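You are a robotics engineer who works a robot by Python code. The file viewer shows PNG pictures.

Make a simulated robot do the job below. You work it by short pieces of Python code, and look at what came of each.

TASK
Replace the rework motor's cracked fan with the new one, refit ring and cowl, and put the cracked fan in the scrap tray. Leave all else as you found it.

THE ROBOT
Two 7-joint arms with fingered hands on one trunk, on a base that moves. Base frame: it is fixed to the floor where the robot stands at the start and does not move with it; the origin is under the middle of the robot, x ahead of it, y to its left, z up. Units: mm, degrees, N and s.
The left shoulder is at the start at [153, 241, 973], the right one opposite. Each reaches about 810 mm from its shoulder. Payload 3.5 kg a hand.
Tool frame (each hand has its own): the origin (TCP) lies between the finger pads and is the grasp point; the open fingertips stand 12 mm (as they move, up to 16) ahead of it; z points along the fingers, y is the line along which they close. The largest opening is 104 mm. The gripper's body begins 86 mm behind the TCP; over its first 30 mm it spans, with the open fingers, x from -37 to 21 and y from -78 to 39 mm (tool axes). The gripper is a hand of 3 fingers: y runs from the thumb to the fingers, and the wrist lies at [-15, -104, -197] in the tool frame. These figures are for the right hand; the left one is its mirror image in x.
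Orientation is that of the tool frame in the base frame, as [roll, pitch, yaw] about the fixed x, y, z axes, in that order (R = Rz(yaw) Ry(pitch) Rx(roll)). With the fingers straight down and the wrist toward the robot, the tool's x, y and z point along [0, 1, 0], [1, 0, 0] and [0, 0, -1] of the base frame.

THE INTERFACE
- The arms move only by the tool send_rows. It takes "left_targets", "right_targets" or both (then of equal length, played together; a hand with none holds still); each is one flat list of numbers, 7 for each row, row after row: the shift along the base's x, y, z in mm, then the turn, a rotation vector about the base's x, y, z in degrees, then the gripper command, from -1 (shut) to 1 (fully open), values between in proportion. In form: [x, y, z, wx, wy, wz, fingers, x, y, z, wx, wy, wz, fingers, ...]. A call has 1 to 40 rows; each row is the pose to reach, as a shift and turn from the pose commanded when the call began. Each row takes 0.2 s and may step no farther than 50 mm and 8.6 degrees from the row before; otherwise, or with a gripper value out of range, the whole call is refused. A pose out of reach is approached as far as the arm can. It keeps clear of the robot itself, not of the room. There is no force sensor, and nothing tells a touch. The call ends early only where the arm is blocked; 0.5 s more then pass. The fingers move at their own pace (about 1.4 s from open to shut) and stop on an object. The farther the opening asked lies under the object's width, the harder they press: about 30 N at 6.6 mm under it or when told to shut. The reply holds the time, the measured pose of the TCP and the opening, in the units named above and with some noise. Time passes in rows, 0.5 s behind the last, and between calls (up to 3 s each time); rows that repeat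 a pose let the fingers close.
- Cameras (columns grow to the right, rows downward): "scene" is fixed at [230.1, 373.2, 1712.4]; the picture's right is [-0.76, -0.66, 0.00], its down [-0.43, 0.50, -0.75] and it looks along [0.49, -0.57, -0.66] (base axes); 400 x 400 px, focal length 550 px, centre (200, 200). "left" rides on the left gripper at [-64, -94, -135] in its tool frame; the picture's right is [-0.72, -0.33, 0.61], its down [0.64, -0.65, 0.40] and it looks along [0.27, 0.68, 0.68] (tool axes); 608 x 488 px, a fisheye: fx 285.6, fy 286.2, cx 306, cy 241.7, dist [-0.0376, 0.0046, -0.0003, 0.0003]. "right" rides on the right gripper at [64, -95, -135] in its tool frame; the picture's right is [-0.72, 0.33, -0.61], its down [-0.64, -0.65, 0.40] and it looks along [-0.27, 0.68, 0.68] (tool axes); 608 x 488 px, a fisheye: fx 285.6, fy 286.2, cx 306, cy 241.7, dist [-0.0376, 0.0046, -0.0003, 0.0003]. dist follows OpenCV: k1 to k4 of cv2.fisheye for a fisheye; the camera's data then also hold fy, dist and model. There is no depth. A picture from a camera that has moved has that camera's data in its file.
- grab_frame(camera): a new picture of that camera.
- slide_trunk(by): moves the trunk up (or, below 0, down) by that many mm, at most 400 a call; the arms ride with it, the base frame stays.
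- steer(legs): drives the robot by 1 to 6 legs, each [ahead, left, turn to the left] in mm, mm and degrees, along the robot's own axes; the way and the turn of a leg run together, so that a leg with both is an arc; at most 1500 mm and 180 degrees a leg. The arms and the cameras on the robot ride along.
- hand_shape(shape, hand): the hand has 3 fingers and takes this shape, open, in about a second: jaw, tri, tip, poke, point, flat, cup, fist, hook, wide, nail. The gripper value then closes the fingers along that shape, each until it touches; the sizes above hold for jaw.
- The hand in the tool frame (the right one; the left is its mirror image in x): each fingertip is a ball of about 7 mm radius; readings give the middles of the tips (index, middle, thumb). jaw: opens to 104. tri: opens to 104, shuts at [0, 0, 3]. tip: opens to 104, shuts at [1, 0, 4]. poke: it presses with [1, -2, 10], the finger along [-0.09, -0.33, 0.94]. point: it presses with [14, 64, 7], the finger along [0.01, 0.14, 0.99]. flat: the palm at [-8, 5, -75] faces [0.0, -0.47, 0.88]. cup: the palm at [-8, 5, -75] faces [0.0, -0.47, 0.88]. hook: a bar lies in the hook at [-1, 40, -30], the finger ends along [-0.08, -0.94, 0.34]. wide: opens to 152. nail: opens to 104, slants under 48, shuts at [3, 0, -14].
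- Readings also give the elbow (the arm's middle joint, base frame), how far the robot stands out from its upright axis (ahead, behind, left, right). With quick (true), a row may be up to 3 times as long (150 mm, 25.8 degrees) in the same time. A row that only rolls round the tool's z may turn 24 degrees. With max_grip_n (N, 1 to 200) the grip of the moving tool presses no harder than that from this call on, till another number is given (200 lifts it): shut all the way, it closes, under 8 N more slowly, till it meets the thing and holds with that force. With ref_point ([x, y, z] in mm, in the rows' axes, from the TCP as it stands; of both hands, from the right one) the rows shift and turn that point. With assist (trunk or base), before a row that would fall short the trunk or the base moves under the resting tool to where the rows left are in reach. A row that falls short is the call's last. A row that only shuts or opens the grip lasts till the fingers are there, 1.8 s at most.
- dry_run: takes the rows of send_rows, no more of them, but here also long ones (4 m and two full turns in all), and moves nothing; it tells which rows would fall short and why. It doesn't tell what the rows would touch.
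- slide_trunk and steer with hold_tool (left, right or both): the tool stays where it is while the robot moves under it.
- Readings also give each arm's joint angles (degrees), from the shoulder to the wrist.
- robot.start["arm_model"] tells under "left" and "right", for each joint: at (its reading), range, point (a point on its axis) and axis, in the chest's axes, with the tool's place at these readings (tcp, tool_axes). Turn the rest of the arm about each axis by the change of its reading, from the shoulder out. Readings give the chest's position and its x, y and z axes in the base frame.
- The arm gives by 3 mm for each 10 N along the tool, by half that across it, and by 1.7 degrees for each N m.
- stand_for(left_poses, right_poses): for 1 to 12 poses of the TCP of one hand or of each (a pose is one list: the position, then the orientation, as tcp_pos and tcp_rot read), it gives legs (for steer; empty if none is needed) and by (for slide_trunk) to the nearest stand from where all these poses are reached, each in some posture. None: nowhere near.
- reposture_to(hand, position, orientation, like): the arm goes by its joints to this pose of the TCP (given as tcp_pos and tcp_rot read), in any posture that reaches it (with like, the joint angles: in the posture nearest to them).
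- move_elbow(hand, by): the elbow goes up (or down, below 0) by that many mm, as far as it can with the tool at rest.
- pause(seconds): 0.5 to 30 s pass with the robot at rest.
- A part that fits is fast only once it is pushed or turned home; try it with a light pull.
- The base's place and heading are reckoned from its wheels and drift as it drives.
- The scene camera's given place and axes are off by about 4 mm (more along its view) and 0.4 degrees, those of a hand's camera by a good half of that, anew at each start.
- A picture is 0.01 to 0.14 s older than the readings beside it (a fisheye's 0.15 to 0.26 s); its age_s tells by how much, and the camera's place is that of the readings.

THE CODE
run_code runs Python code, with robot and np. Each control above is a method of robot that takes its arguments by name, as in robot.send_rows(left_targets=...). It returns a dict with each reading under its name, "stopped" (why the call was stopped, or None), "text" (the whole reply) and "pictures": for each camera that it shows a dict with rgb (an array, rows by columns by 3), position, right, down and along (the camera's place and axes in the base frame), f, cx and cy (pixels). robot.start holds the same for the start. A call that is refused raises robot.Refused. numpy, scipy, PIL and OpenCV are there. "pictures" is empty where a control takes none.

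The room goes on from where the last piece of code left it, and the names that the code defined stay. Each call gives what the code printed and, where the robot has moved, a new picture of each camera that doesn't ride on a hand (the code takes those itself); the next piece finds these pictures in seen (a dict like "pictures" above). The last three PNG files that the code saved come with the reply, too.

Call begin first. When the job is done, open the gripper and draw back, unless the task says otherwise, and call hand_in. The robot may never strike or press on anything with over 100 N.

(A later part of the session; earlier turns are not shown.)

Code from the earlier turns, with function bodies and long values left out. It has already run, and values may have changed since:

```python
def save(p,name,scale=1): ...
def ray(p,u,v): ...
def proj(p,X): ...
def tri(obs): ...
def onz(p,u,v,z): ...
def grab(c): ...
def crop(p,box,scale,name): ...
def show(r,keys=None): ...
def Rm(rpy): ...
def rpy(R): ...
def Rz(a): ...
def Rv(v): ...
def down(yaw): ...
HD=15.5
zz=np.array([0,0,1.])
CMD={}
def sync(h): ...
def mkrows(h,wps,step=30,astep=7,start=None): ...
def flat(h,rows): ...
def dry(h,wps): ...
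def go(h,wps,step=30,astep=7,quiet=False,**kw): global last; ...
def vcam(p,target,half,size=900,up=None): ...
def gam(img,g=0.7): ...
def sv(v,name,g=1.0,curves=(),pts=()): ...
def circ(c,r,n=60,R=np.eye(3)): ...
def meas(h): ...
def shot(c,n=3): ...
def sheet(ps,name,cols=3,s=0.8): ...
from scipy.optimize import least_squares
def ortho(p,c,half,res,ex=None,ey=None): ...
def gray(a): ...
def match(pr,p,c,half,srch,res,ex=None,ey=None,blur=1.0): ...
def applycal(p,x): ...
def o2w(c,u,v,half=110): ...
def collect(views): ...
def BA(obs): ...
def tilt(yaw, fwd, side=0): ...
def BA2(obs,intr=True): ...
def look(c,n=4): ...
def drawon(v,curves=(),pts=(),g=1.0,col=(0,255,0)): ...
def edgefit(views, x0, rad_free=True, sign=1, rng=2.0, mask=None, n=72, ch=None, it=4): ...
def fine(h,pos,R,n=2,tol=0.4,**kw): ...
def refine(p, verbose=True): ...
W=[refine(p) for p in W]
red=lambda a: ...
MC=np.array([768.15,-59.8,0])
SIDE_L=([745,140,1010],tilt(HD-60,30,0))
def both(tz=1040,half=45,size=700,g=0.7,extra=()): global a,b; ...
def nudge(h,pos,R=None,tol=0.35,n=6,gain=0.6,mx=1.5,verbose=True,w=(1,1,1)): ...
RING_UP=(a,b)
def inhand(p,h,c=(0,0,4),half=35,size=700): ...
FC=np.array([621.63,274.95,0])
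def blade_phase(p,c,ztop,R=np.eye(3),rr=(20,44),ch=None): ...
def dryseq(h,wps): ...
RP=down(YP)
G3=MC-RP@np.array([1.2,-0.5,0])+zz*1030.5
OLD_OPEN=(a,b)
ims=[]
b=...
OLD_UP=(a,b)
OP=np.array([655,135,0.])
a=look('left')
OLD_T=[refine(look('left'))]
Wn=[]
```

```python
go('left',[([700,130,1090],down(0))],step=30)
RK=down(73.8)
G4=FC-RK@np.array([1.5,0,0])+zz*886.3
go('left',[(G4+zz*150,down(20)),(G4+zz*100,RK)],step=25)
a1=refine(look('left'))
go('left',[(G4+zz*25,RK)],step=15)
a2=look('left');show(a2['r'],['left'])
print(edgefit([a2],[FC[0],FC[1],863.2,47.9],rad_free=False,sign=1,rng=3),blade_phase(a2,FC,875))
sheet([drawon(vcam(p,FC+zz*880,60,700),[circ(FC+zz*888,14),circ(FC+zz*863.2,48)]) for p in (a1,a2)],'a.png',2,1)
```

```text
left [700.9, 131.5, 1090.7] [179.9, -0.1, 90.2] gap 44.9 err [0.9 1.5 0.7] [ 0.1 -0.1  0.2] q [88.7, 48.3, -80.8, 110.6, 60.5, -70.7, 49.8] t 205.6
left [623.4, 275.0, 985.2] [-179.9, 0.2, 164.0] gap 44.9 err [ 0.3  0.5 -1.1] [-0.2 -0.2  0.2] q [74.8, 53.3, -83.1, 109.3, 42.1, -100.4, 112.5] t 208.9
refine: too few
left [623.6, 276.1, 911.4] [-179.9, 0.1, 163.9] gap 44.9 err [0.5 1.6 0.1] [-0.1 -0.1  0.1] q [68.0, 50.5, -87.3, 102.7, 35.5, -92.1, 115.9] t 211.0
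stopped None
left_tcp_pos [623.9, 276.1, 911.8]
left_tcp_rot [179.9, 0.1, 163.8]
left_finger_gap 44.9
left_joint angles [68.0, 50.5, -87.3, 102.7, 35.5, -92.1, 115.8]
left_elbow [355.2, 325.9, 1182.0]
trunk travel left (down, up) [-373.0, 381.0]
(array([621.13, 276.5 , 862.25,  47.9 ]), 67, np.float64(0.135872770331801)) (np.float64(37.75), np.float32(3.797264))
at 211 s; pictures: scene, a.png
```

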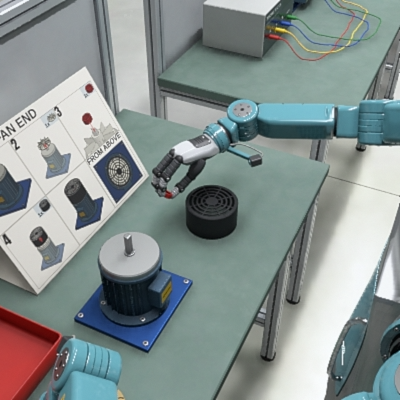

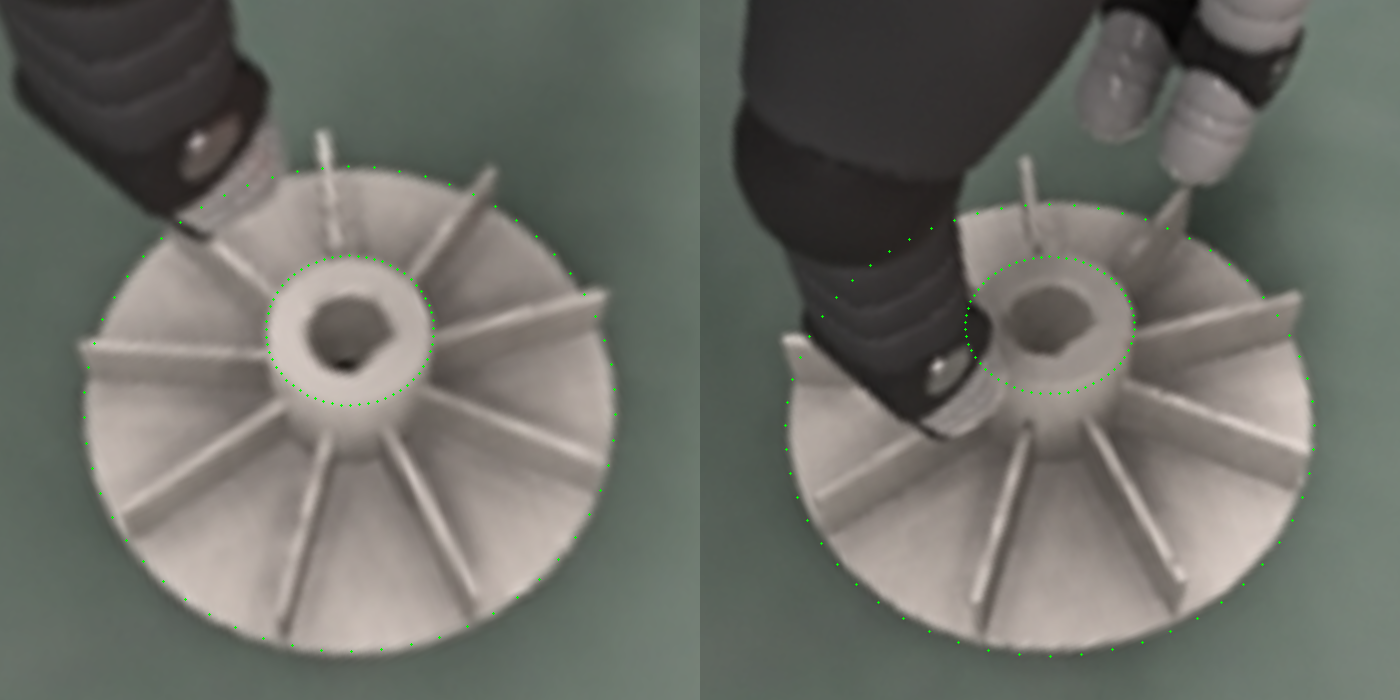

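```python
go('left',[(G4+[-0.5,-0.5,0],RK)],step=4)
a=look('left');ims=[inhand(a,'left',(0,0,12),60)]
go('left',[(None,None,-0.4)],max_grip_n=25)
go('left',[(None,None,-0.8),(None,None,-0.8),(None,None,-0.8)])
a=look('left');ims.append(inhand(a,'left',(0,0,12),60));print(a['left_tips'].ravel(),a['left_p'])
go('left',[(CMD['left'][0]+zz*30,None)],step=5)
a=look('left');ims.append(inhand(a,'left',(0,0,12),60));print(a['left_tips'].ravel(),a['left_p'])
ims.append(inhand(OLD_UP[0],'left',(0,0,12),60))
sheet(ims,'a.png',2,1)
```

```text
left [623.7, 273.9, 886.5] [-180.0, 0.1, 163.9] gap 44.9 err [ 1.1 -0.1  0.2] [-0.  -0.1  0.1] q [65.3, 49.0, -88.0, 99.8, 33.2, -89.7, 117.1] t 213.3
left [623.7, 273.9, 886.6] [-179.9, 0.1, 163.9] gap 30.2 err [ 1.1 -0.1  0.3] [-0.1 -0.1  0.1] q [65.3, 49.0, -88.0, 99.8, 33.2, -89.6, 117.0] t 214.9
left [623.8, 273.9, 886.7] [180.0, 0.1, 163.9] gap 22.3 err [ 1.2 -0.1  0.4] [-0.  -0.1  0.1] q [65.3, 48.9, -88.0, 99.8, 33.2, -89.7, 117.0] t 216.1
[ -4.4  18.4   3.8  11.1  18.8   4.5  -0.3 -18.    2.2] [623.8 273.9 886.6]
left [623.4, 274.5, 916.2] [-179.9, 0.2, 163.9] gap 22.3 err [ 0.8  0.5 -0.1] [-0.2 -0.2  0.1] q [69.0, 50.8, -87.8, 103.5, 36.2, -92.7, 116.1] t 218.1
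[ -5.4  17.9   3.9  11.1  18.8   4.5  -0.3 -18.    2.2] [623.3 274.6 915.9]
at 219 s; pictures: scene, a.png
```

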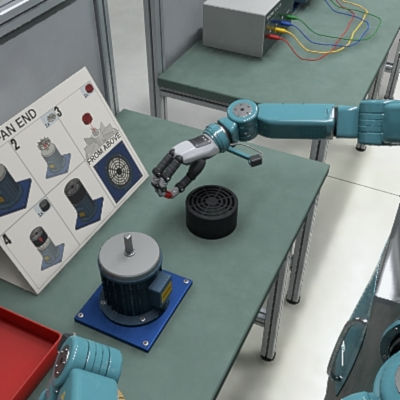

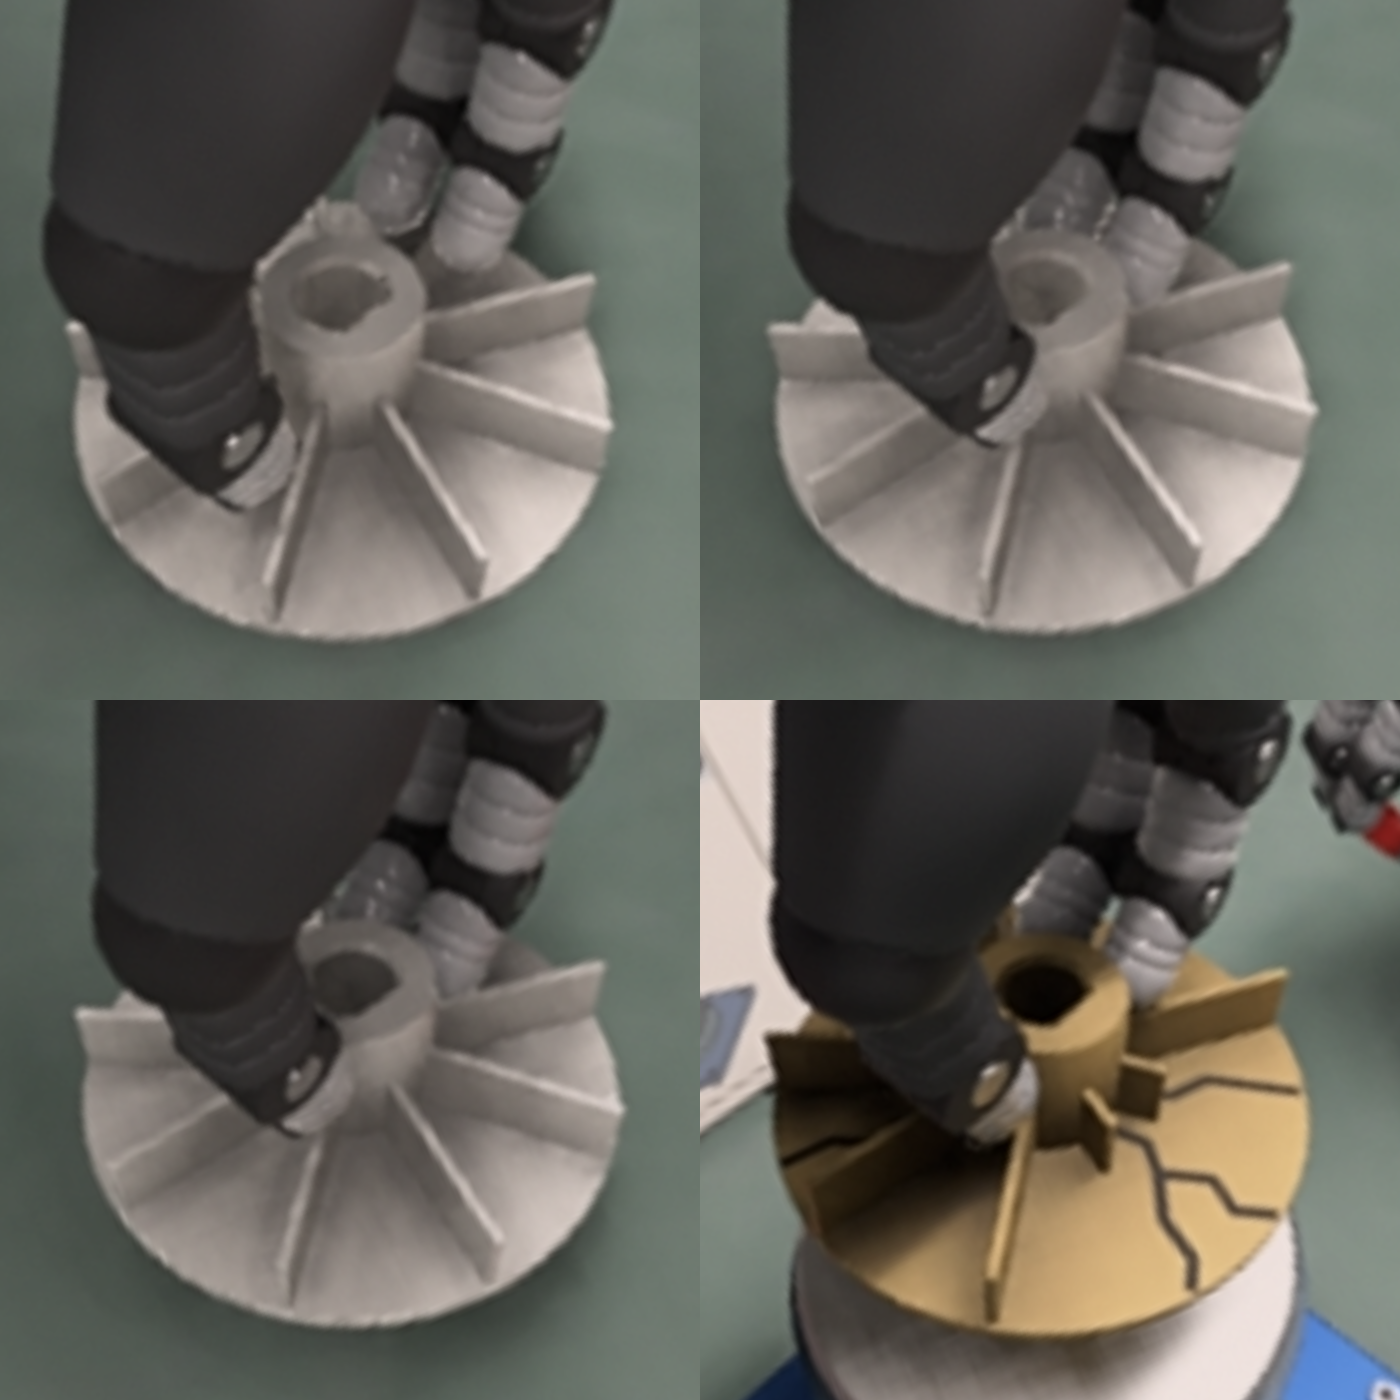

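```python
go('left',[(FC+zz*1000,RK)],step=15)
go('left',[([660,200,1090],down(10)),([720,70,1100],down(-40)),(G3+zz*60,RP)],step=20,astep=6)
go('left',[(G3+zz*48,RP)],step=4)
both(1050,60);print(a['left_p'],a['left_tips'].ravel())
sv(inhand(b,'right'),'b.png')
```

```text
left [622.0, 274.2, 1001.2] [-179.9, 0.2, 163.9] gap 22.3 err [ 0.4 -0.8  1.2] [-0.2 -0.2  0.1] q [76.4, 54.0, -82.9, 110.8, 43.5, -101.7, 112.0] t 220.3
left [769.1, -59.7, 1090.0] [180.0, 0.0, 25.2] gap 21.1 err [ 1.8  1.1 -0.5] [0.  0.  0.3] q [87.3, 13.0, -75.2, 68.4, 95.9, -66.6, -29.1] t 226.2
left [768.1, -59.6, 1077.4] [180.0, 0.0, 25.3] gap 21.1 err [ 0.8  1.2 -1.1] [0.  0.  0.4] q [85.9, 13.1, -75.5, 68.5, 95.1, -65.6, -29.6] t 227.0
[ 768.1  -59.7 1077.7] [ -6.3  18.6   4.8  11.1  18.8   4.5  -0.3 -18.    2.2]
at 228 s; pictures: scene, a.png, b.png
```

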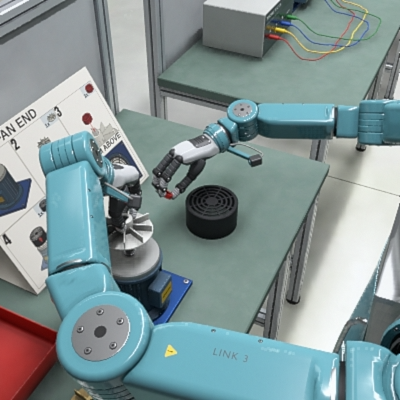

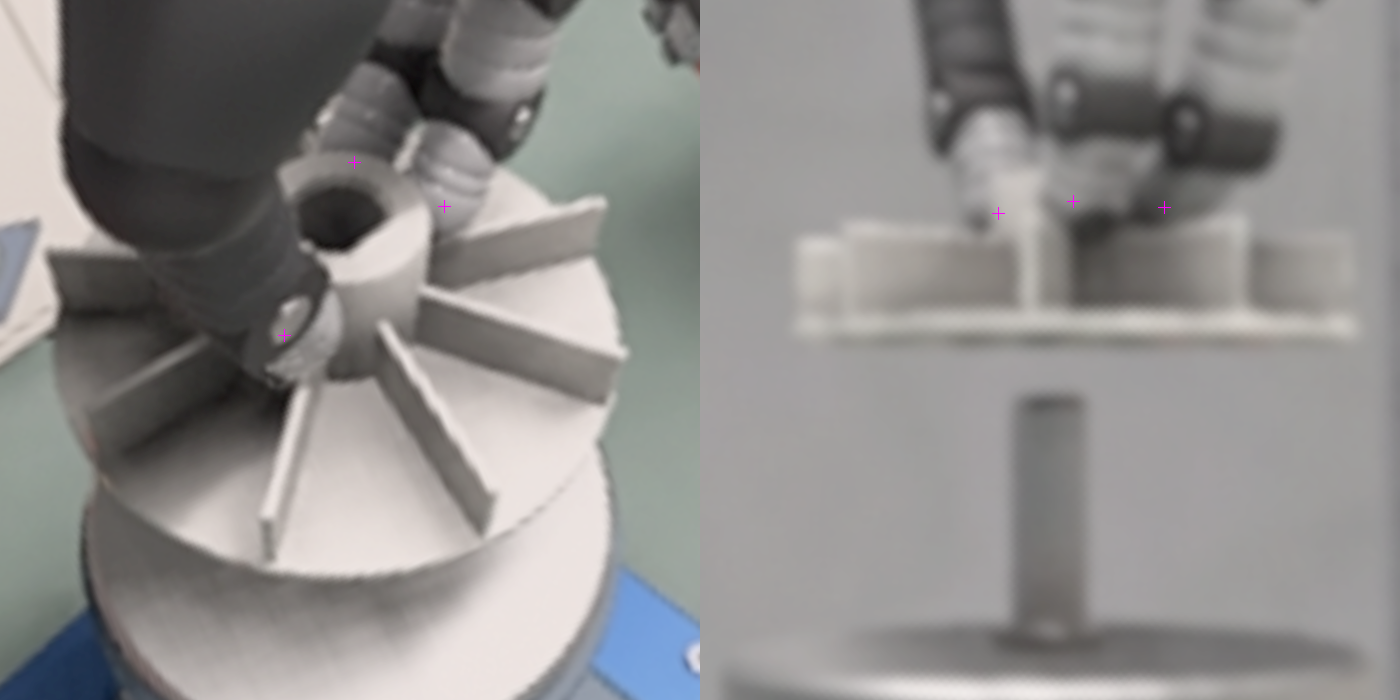

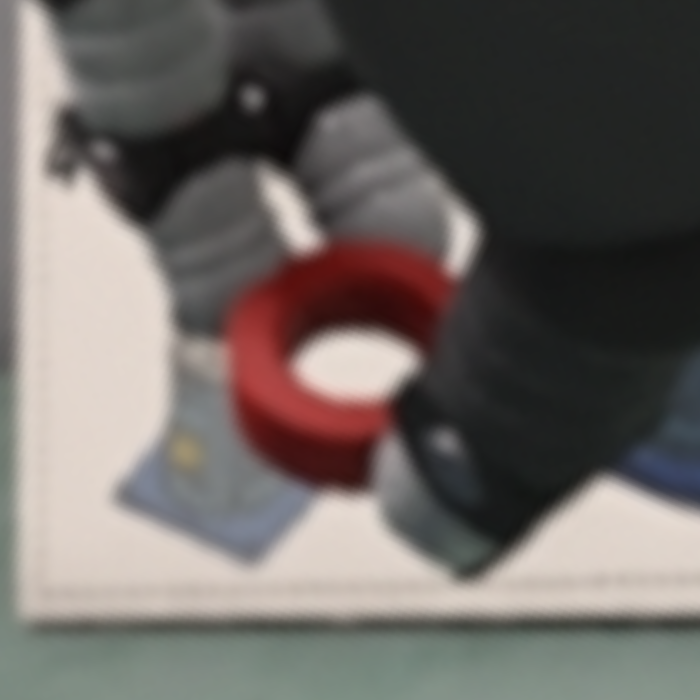

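```python
def fanR(x): return Rv([x[3],x[4],0])@Rz(x[5])
def fanpts(x):
    R=fanR(x);c=np.array(x[:3]);cs=[circ(c,48,120,R),circ(c+R[:,2]*28,14,40,R)]
    for k in range(9):
        d=R@Rz(40*k)[:,0]; cs.append(np.array([c+d*r+R[:,2]*15 for r in np.linspace(14,48,12)]+[c+d*48+R[:,2]*z for z in np.linspace(2,15,5)]))
    return cs
def fanfit(pts,x0,extra=None):
    def f(x):
        R=fanR(x);e=[]
        for v,(ang,r,z),uv,w in pts:
            e+=list((proj(v,x[:3]+R@(Rz(ang)[:,0]*r+zz*z))-uv)*w)
        if extra is not None: e+=list(extra(x))
        return np.array(e)
    s=least_squares(f,x0,loss='soft_l1',f_scale=3);print(s.x,s.fun.round(1));return s.x
va=vcam(a,MC+zz*1050,60,700);vb=vcam(b,MC+zz*1050,60,700)
pts=[(va,(240,47.5,15),(603,200),1),(va,(200,47.5,15),(626,352),1),(va,(160,47.5,15),(494,495),1),(va,(120,47.5,15),(267,517),1),(va,(80,47.5,15),(91,410),1),(va,(40,47.5,15),(50,250),1),(va,(0,0,28),(351,217),1)]
def ex(x):
    q=proj(vb,circ(x[:3]+fanR(x)[:,2],48,360,fanR(x)));l=q[q[:,0].argmin()];r=q[q[:,0].argmax()]
    q2=proj(va,circ(x[:3],48,360,fanR(x)))
    return [l[0]-95,r[0]-660,l[1]-331,r[1]-331,q2[:,1].max()-577,q2[:,0].min()-54]
xf=fanfit(pts,np.array([770,-58,1052,0,0,18.]),ex)
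sheet([drawon(v,fanpts(xf)+[circ(MC+zz*1041.5,6,20)],g=1.0,col=(255,0,0)) for v in (va,vb)],'a.png',2,1)
```

```text
[ 773.22  -60.81 1052.03    2.02   -0.05   15.82] [ 3.8  3.3  0.8  5.7  3.8 -1.5  1.5  1.7 -6.   1.1 -1.7  0.1 -7.5 -8.4
  2.1  4.3 -0.7  0.2 -0.   2.2]
at 228 s; pictures: a.png
```

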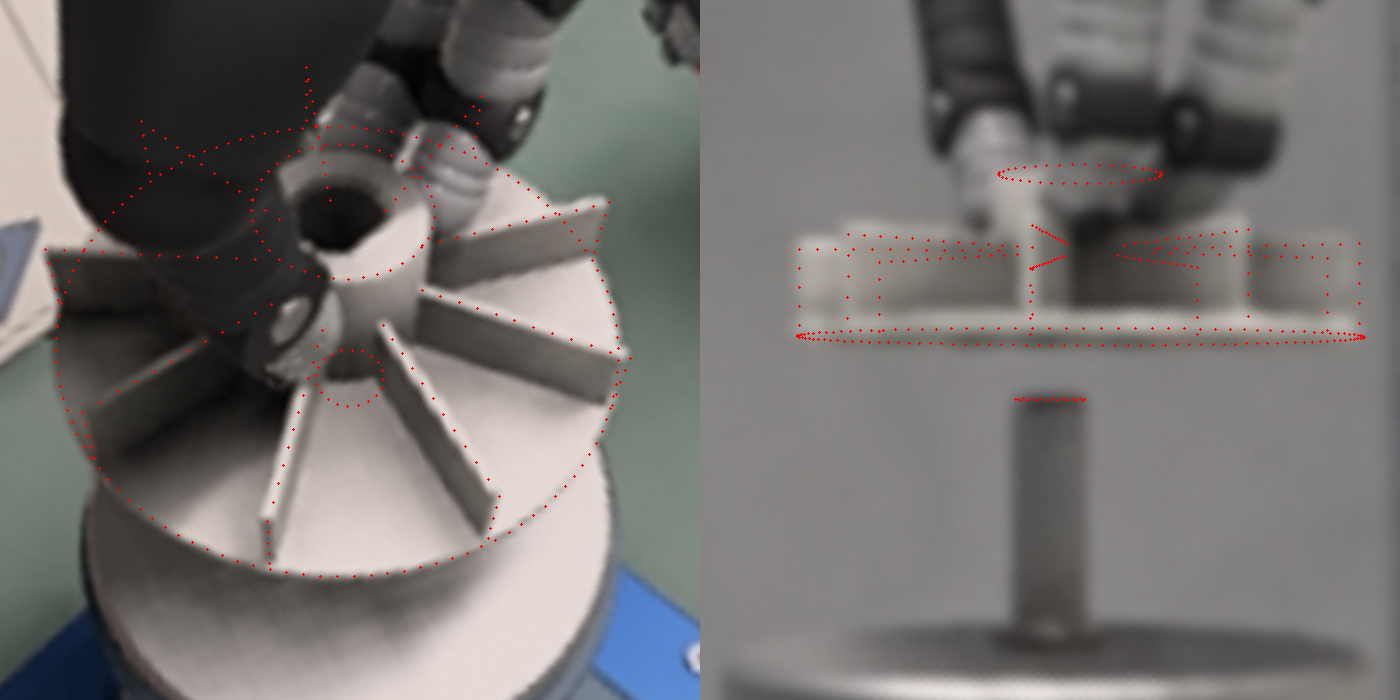

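```python
BH=17.0
def fanpts(x):
    R=fanR(x);c=np.array(x[:3]);cs=[circ(c,48,120,R),circ(c+R[:,2]*28,14,40,R)]
    for k in range(9):
        d=R@Rz(40*k)[:,0]; cs.append(np.array([c+d*r+R[:,2]*BH for r in np.linspace(14,48,12)]+[c+d*48+R[:,2]*z for z in np.linspace(2,BH,5)]))
    return cs
for bh in [15,16,17,18]:
    pts=[(va,(an,47.5,bh),uv,1) for an,uv in [(240,(603,200)),(200,(626,352)),(160,(494,495)),(120,(267,517)),(80,(91,410)),(40,(50,250))]]+[(va,(0,0,28),(344,217),1)]
    print(bh);xf_=fanfit(pts,xf,ex)
    if bh==17: xf=xf_
def correct(h,p,x,zt,yaw=15.0,gain=1.0):
    # command that brings the held part (bottom centre x[:3], tilt x[3:5], yaw x[5]) over the shaft at height zt
    dR=Rz((yaw-x[5])*gain)@Rv([-x[3]*gain,-x[4]*gain,0])
    c=np.array(x[:3]);t=MC+zz*zt
    return CMD[h][0]+(dR@(p[h+'_p']-c)-(p[h+'_p']-c))+(t-c),dR@CMD[h][1]
P,R=correct('left',a,xf,1048);print(P,rpy(R))
go('left',[(P,R)],step=2)
both(1050,60);print(a['left_p'])
```

```text
15
[ 773.27  -60.78 1052.03    1.86   -0.01   15.82] [ 3.5  2.7  0.4  5.2  3.2 -1.7  0.9  1.8 -6.4  1.4 -2.1  0.5 -1.3 -8.5
  2.4  4.6 -0.9  0.2 -0.1  2.1]
16
[ 773.05  -60.59 1051.82    1.74   -0.04   15.87] [ 4.3  0.3  1.5  3.6  3.8 -2.5  0.4  1.5 -7.8  0.8 -3.6 -0.8 -1.9 -5.9
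  1.2  3.   0.5  1.2  2.5  1.9]
17
[ 772.84  -60.35 1051.57    1.71   -0.14   15.92] [ 4.9 -1.5  2.4  2.4  4.3 -2.9 -0.1  1.3 -9.2  0.2 -5.3 -2.2 -2.4 -3.1
 -0.   1.4  2.5  2.4  5.3  1.4]
18
[ 772.77  -60.2  1051.26    1.62   -0.42   15.97] [  5.5  -3.6   3.1   1.3   4.7  -3.2  -0.4   1.3 -10.3  -0.5  -6.8  -4.
  -2.7  -0.4  -0.5   0.7   5.7   2.8   7.8   1.1]
[ 762.66  -59.35 1074.91] [178.5    0.85  23.97]
left [764.2, -59.4, 1074.1] [178.4, 0.9, 23.9] gap 21.1 err [ 1.5 -0.  -0.8] [-0.1  0.  -0.1] q [85.1, 14.4, -75.7, 69.3, 97.4, -64.5, -31.7] t 229.1
[ 764.1  -59.6 1074. ]
at 230 s; pictures: scene, a.png
```

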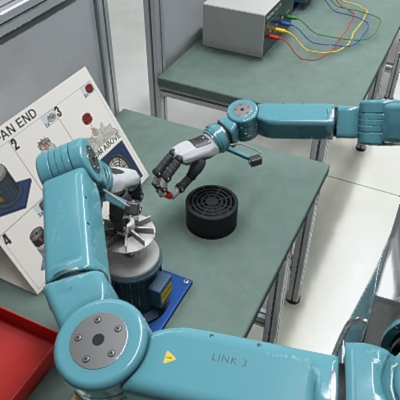

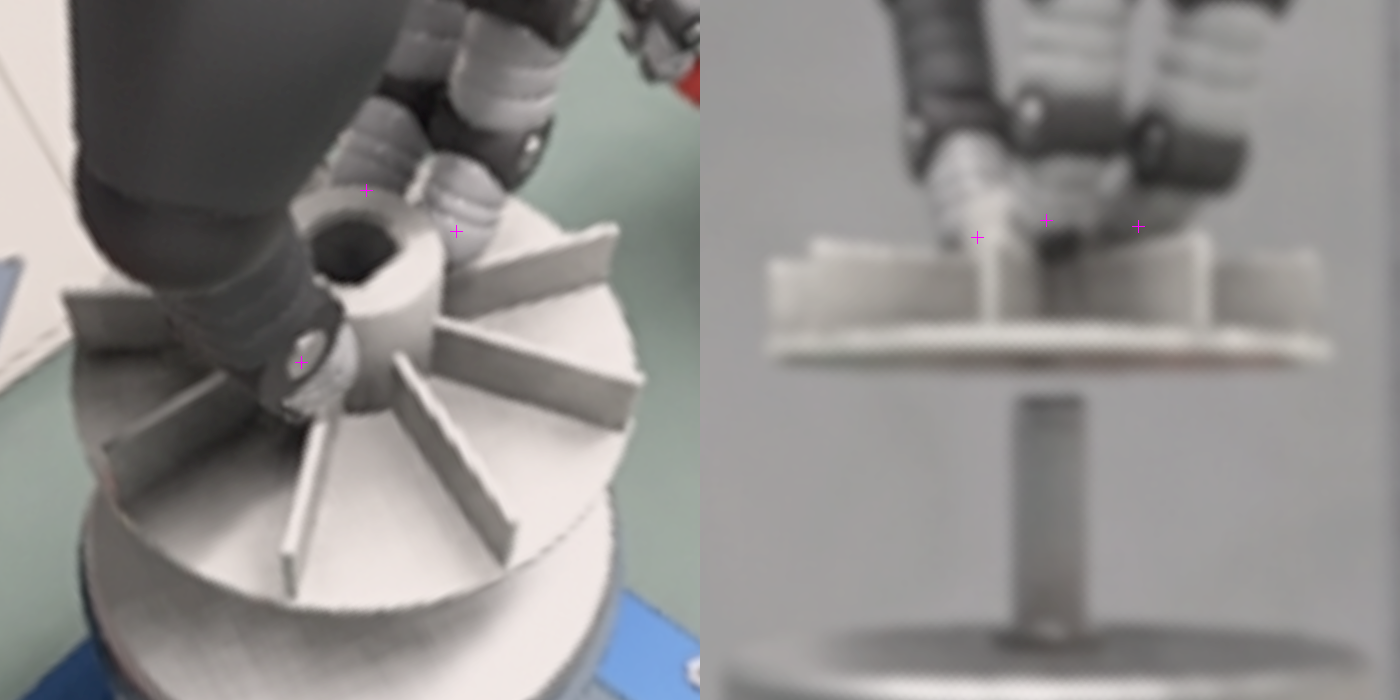

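```python
va=vcam(a,MC+zz*1050,60,700);vb=vcam(b,MC+zz*1050,60,700)
pts=[(va,(an,47.5,16),uv,1) for an,uv in [(240,(614,226)),(200,(643,379)),(160,(515,525)),(120,(288,552)),(80,(108,447)),(40,(64,294))]]+[(va,(0,0,28),(356,251),1)]
def ex(x):
    q=proj(vb,circ(x[:3]+fanR(x)[:,2],48,360,fanR(x)));l=q[q[:,0].argmin()];r=q[q[:,0].argmax()]
    q2=proj(va,circ(x[:3],48,360,fanR(x)))
    return [l[0]-68,r[0]-633,l[1]-352,r[1]-352,q2[:,1].max()-611,q2[:,0].min()-71]
xf=fanfit(pts,xf,ex)
P,R=correct('left',a,xf,1044,gain=0);print(P-CMD['left'][0])
go('left',[(P,R)],step=2)
both(1045,60);print(a['left_p'])
```

```text
[ 768.2   -60.55 1047.95    0.     -0.08   14.7 ] [ 3.4  0.4  0.1  1.2  2.9 -4.2  0.1  0.9 -6.1  3.1 -2.2 -3.3 -2.  -6.5
 -1.2  1.6  1.9  1.1  1.7  2.1]
[-0.05  0.75 -3.95]
left [762.3, -58.6, 1071.7] [178.4, 1.0, 23.9] gap 21.1 err [-0.3  0.   0.7] [-0.2  0.1 -0.1] q [84.7, 14.5, -75.7, 69.4, 97.2, -64.2, -31.9] t 231.0
[ 762.3  -58.5 1071.8]
at 232 s; pictures: scene, a.png
```

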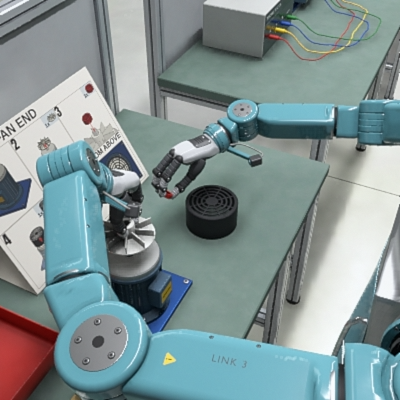

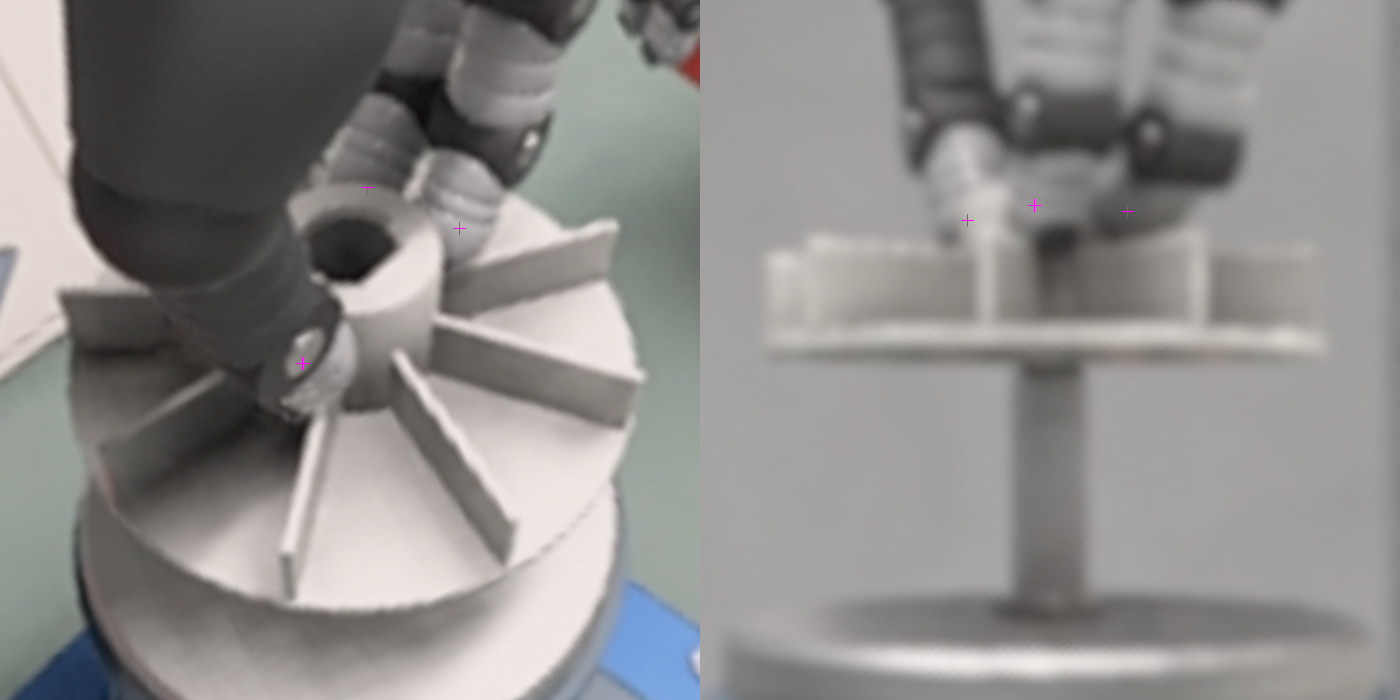

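```python
go('left',[(CMD['left'][0]+[0.5,0,-4],None)],step=1.5)
go('left',[(CMD['left'][0]+[0,0,-4],None)],step=1.5)
both(1040,60);print(a['left_p'],a['left_tips'].ravel())
```

```text
left [764.2, -57.1, 1066.9] [178.4, 0.9, 23.9] gap 21.1 err [ 1.1  1.5 -0.1] [-0.1  0.  -0.1] q [84.4, 14.4, -75.8, 69.1, 97.1, -64.1, -32.3] t 232.9
left [763.7, -58.8, 1063.7] [178.4, 1.0, 23.8] gap 21.0 err [ 0.6 -0.2  0.7] [-0.2  0.1 -0.2] q [83.9, 14.4, -75.8, 69.2, 96.9, -63.7, -32.5] t 234.0
[ 763.7  -58.7 1063.8] [ -6.3  18.6   4.8  11.1  18.8   4.5  -0.3 -18.    2.2]
at 235 s; pictures: scene, a.png
```

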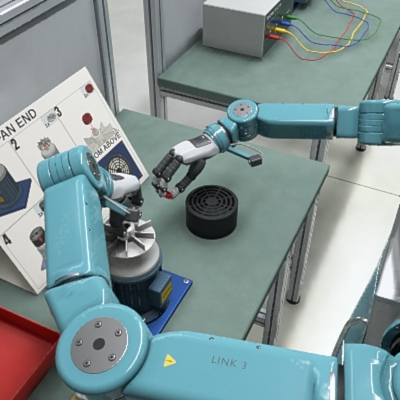

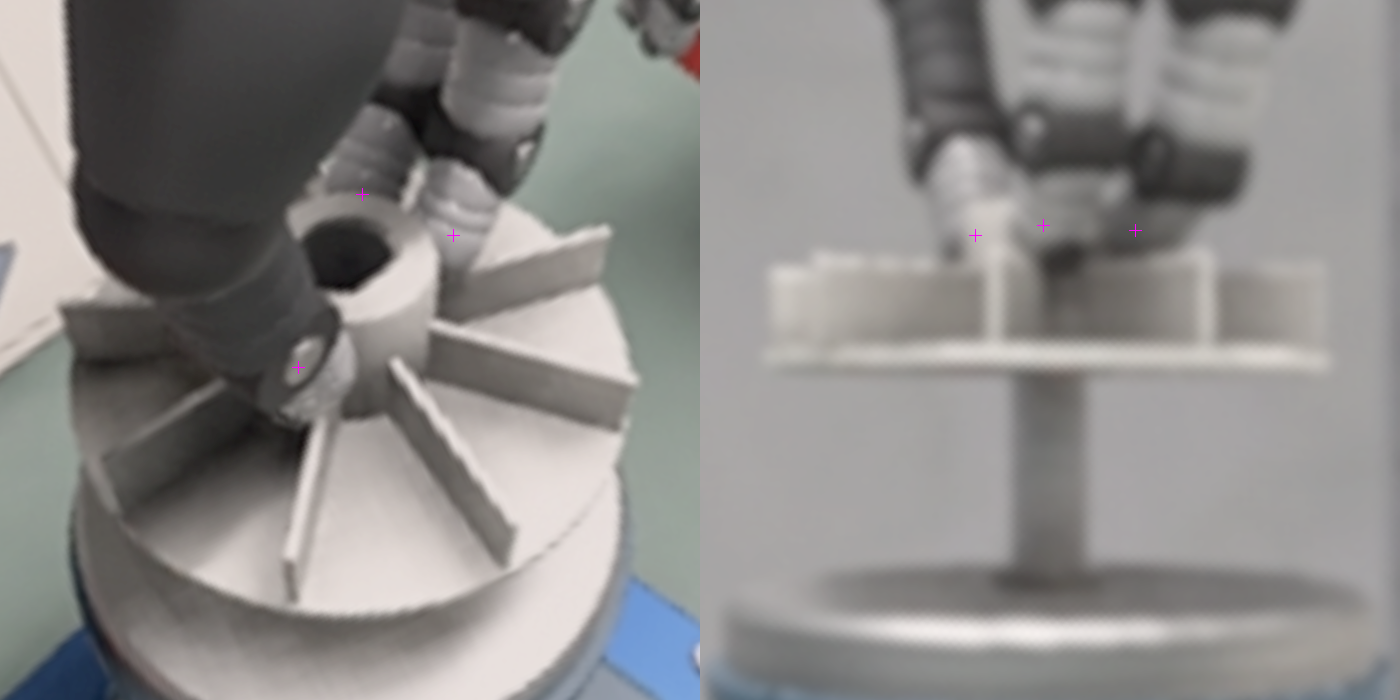

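```python
for z in [1057,1051,1045,1039,1035,1032,1030]:
    P=CMD['left'][0].copy();P[2]=z
    go('left',[(P,None)],step=2)
    if last['left_tcp_pos'][2]-z>3: break
both(1020,60);print(a['left_p'],a['left_tips'].ravel())
sheet([gam(vcam(p,MC+zz*1020,60,700)['rgb']) for p in (OLD_OPEN[1],b)],'b.png',2,1)
```

```text
left [764.1, -60.6, 1057.1] [178.4, 1.0, 23.8] gap 21.5 err [ 1.  -2.   0.1] [-0.2  0.1 -0.2] q [83.2, 14.4, -76.0, 69.1, 96.5, -63.3, -32.8] t 235.8
left [764.6, -58.1, 1051.2] [178.4, 1.0, 23.9] gap 21.5 err [1.5 0.5 0.2] [-0.2  0.1 -0.1] q [82.6, 14.2, -76.1, 68.8, 96.2, -62.9, -33.1] t 236.7
left [763.9, -58.3, 1044.6] [178.4, 1.0, 23.8] gap 21.8 err [ 0.8  0.3 -0.4] [-0.2  0.1 -0.2] q [81.9, 14.2, -76.2, 68.5, 96.0, -62.4, -33.7] t 237.8
left [764.1, -59.5, 1039.6] [178.2, 0.9, 23.8] gap 20.6 err [ 1.  -0.9  0.6] [-0.3 -0.1 -0.2] q [81.3, 14.4, -76.3, 68.9, 95.5, -61.9, -33.7] t 238.8
left [763.4, -58.8, 1035.6] [178.2, 0.9, 23.8] gap 20.5 err [ 0.3 -0.2  0.6] [-0.3 -0.1 -0.2] q [80.8, 14.4, -76.3, 68.6, 95.5, -61.7, -34.2] t 239.6
left [762.2, -57.4, 1031.4] [178.2, 0.9, 23.8] gap 20.6 err [-0.9  1.2 -0.6] [-0.3 -0.1 -0.2] q [80.5, 14.4, -76.4, 68.8, 95.2, -61.4, -34.1] t 240.5
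left [762.6, -59.5, 1029.9] [178.2, 1.0, 23.8] gap 21.2 err [-0.5 -0.9 -0.1] [-0.3  0.  -0.2] q [80.3, 14.3, -76.4, 68.5, 95.2, -61.4, -34.4] t 241.0
[ 762.5  -59.5 1029.9] [ -5.   17.9   3.9  11.6  19.4   4.1   2.3 -16.8   1.6]
at 242 s; pictures: scene, a.png, b.png
```

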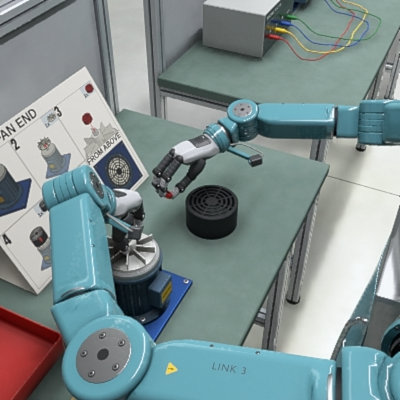

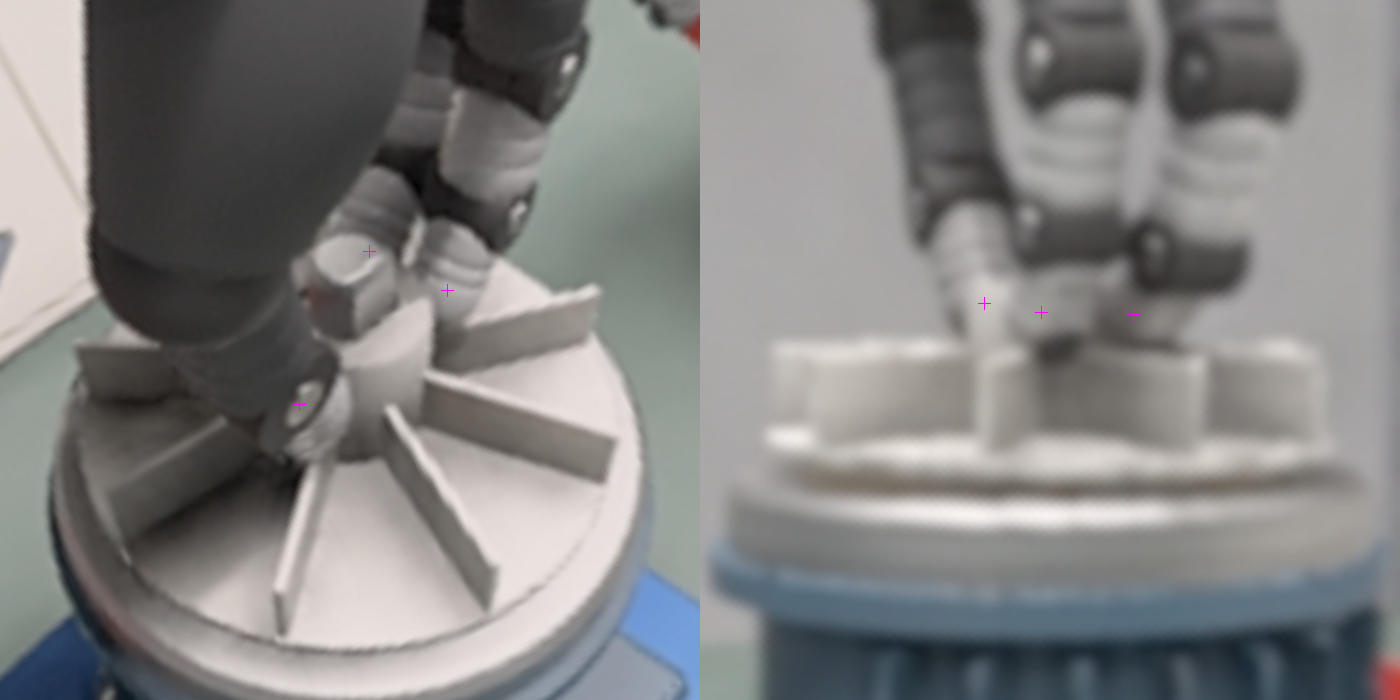

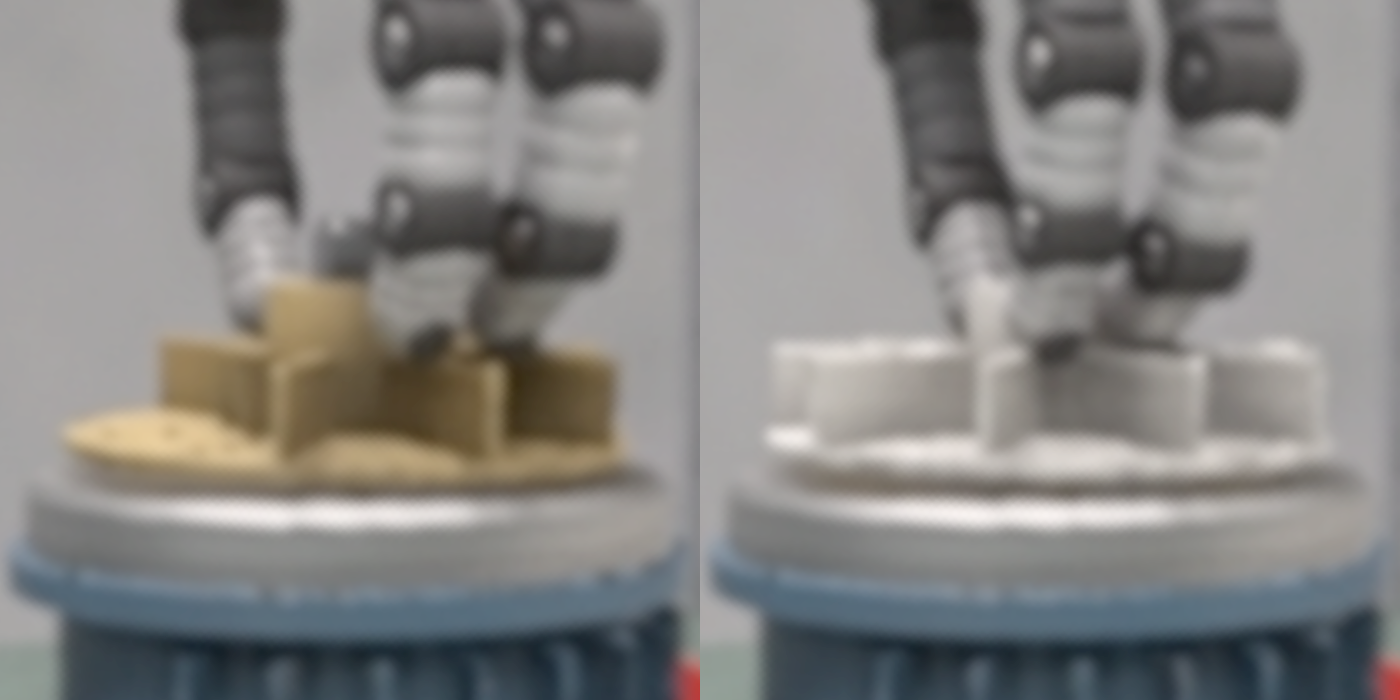

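```python
ims=[]
for z in [1028,1026,1024.5]:
    P=CMD['left'][0].copy();P[2]=z
    go('left',[(P,None)],step=1)
    b=look('right',3);print(b['left_p'],b['left_tips'].ravel());ims.append(gam(vcam(b,MC+zz*1015,60,600)['rgb']))
sheet(ims,'b.png',3,0.85)
```

```text
left [762.9, -59.5, 1029.8] [178.2, 1.0, 23.8] gap 21.1 err [-0.2 -0.9  1.8] [-0.3  0.  -0.2] q [80.3, 14.2, -76.4, 68.3, 95.2, -61.3, -34.5] t 242.5
[ 762.8  -59.4 1029.8] [ -5.   17.9   3.9  11.6  19.4   4.1   0.7 -17.1   1.7]
left [763.0, -59.6, 1029.6] [178.1, 0.9, 23.8] gap 21.2 err [-0.1 -1.   3.6] [-0.4 -0.1 -0.2] q [80.2, 14.2, -76.3, 68.3, 95.2, -61.2, -34.6] t 243.6
[ 763.   -59.6 1029.6] [ -5.4  16.8   4.5  11.6  19.4   4.1   0.7 -17.1   1.7]
left [762.9, -59.5, 1029.5] [178.1, 0.9, 23.8] gap 21.2 err [-0.2 -0.9  5. ] [-0.4 -0.1 -0.2] q [80.1, 14.3, -76.3, 68.4, 95.1, -61.1, -34.6] t 244.7
[ 762.9  -59.5 1029.5] [ -5.4  16.8   4.5  11.6  19.4   4.1   0.7 -17.1   1.7]
at 245 s; pictures: scene, b.png
```

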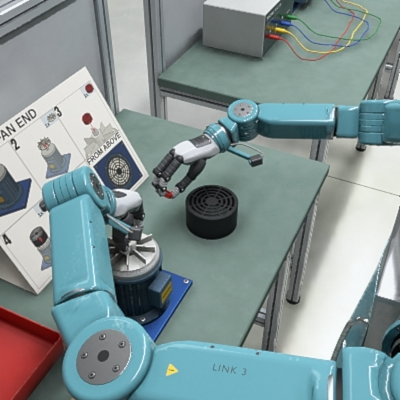

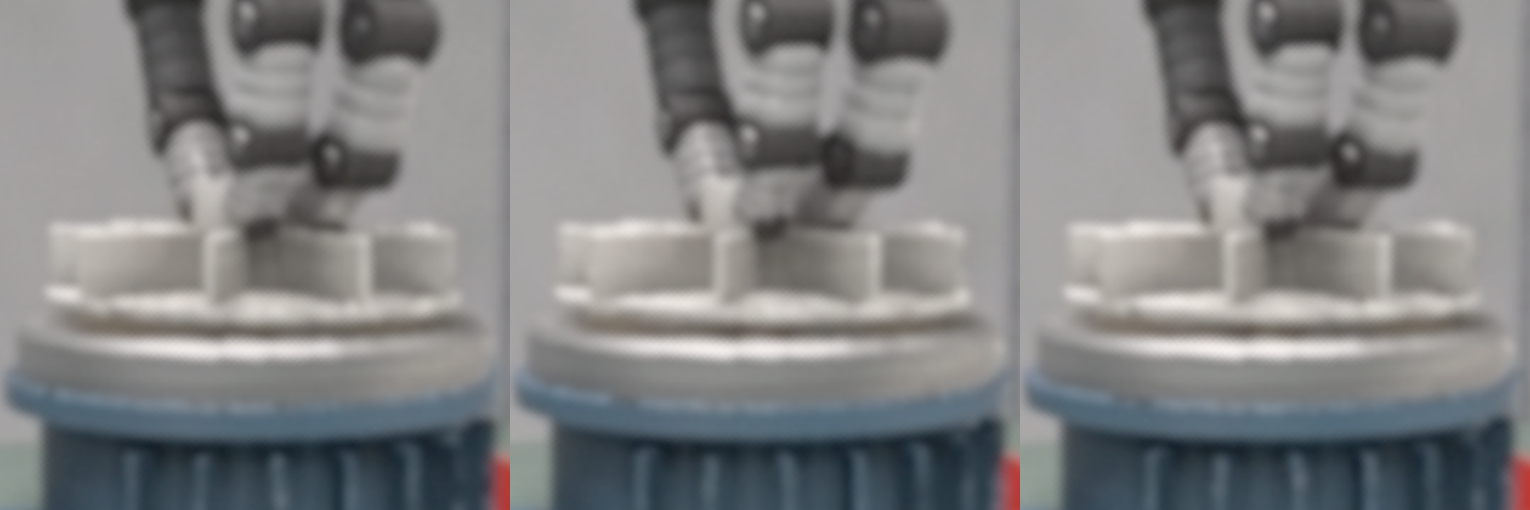

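```python
P=CMD['left'][0].copy();P[2]=1029
go('left',[(P,None)],step=2)
go('left',[(None,None,-0.45)])
go('left',[(None,None,-0.1)])
go('left',[(CMD['left'][0]+zz*60,None)],step=10)
go('left',[([760,30,1090],down(HD-40))],step=20)
N1=refine(look('left',5));b=refine(look('right',5))
go('left',[([740,100,1100],down(HD-40))],step=30)
go('left',[SIDE_L],step=30)
a=refine(look('left',5))
print('disc',edgefit([N1],[768.2,-59.8,1005.2,48],rad_free=False,sign=1,rng=1.5),blade_phase(N1,MC,1019.5))
cs=[circ(MC+[0,0,1041.7],6,20),circ(MC+[0,0,1032],14,30),circ(MC+[0,0,1005],48)]
sheet([drawon(vcam(p,MC+[0,0,1020],60,700),cs,g=0.9,col=(255,0,0)) for p in (N1,b,a,RING_UP[0])],'a.png',2,1)
```

```text
left [763.1, -59.5, 1029.7] [178.2, 1.0, 23.8] gap 21.2 err [-0.  -0.9  0.7] [-0.3  0.  -0.2] q [80.2, 14.1, -76.2, 68.2, 95.2, -61.5, -34.6] t 246.0
left [764.8, -58.2, 1029.0] [178.3, 0.8, 24.0] gap 27.9 err [1.7 0.4 0. ] [-0.2 -0.1  0. ] q [80.2, 14.1, -76.3, 68.0, 95.0, -61.4, -34.7] t 247.0
left [764.5, -58.4, 1028.7] [178.3, 0.8, 23.9] gap 45.9 err [ 1.4  0.2 -0.3] [-0.2 -0.1 -0.1] q [80.2, 14.1, -76.3, 68.0, 95.0, -61.4, -34.7] t 247.8
left [763.8, -58.3, 1089.7] [178.3, 0.8, 23.9] gap 46.3 err [0.7 0.3 0.7] [-0.2 -0.1 -0.1] q [86.5, 14.4, -75.2, 69.4, 98.2, -65.7, -31.2] t 249.5
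left [764.0, 31.0, 1088.7] [179.6, 0.0, 65.9] gap 46.3 err [ 4.   1.  -1.3] [-0.2 -0.4  0.4] q [90.2, 30.2, -82.6, 91.2, 72.3, -60.6, 23.9] t 251.3
refine 23 [-0.81  1.04  1.12 -0.05 -0.05 -0.12] 0.046712999672791966
refine 8 [-0.06  0.35  0.97 -0.04 -0.05 -0.15] 0.10961613646409774
left [740.6, 100.7, 1099.7] [179.6, 0.0, 65.7] gap 46.3 err [ 0.6  0.7 -0.3] [-0.2 -0.4  0.2] q [91.3, 41.2, -81.9, 95.1, 78.7, -60.0, 15.6] t 253.3
left [745.6, 140.2, 1011.1] [150.0, 0.1, 45.5] gap 46.3 err [0.6 0.2 1.1] [-0.1  0.1  0. ] q [56.8, 48.7, -60.0, 82.8, 120.7, -36.7, -61.7] t 254.9
refine 16 [-0.31  0.42 -0.1  -0.02 -0.09 -0.04] 0.06738330690006933
disc (array([ 768.35,  -59.59, 1005.48,   48.  ]), 57, np.float64(0.158293650358182)) (np.float64(16.5), np.float32(29.682547))
at 255 s; pictures: scene, a.png
```

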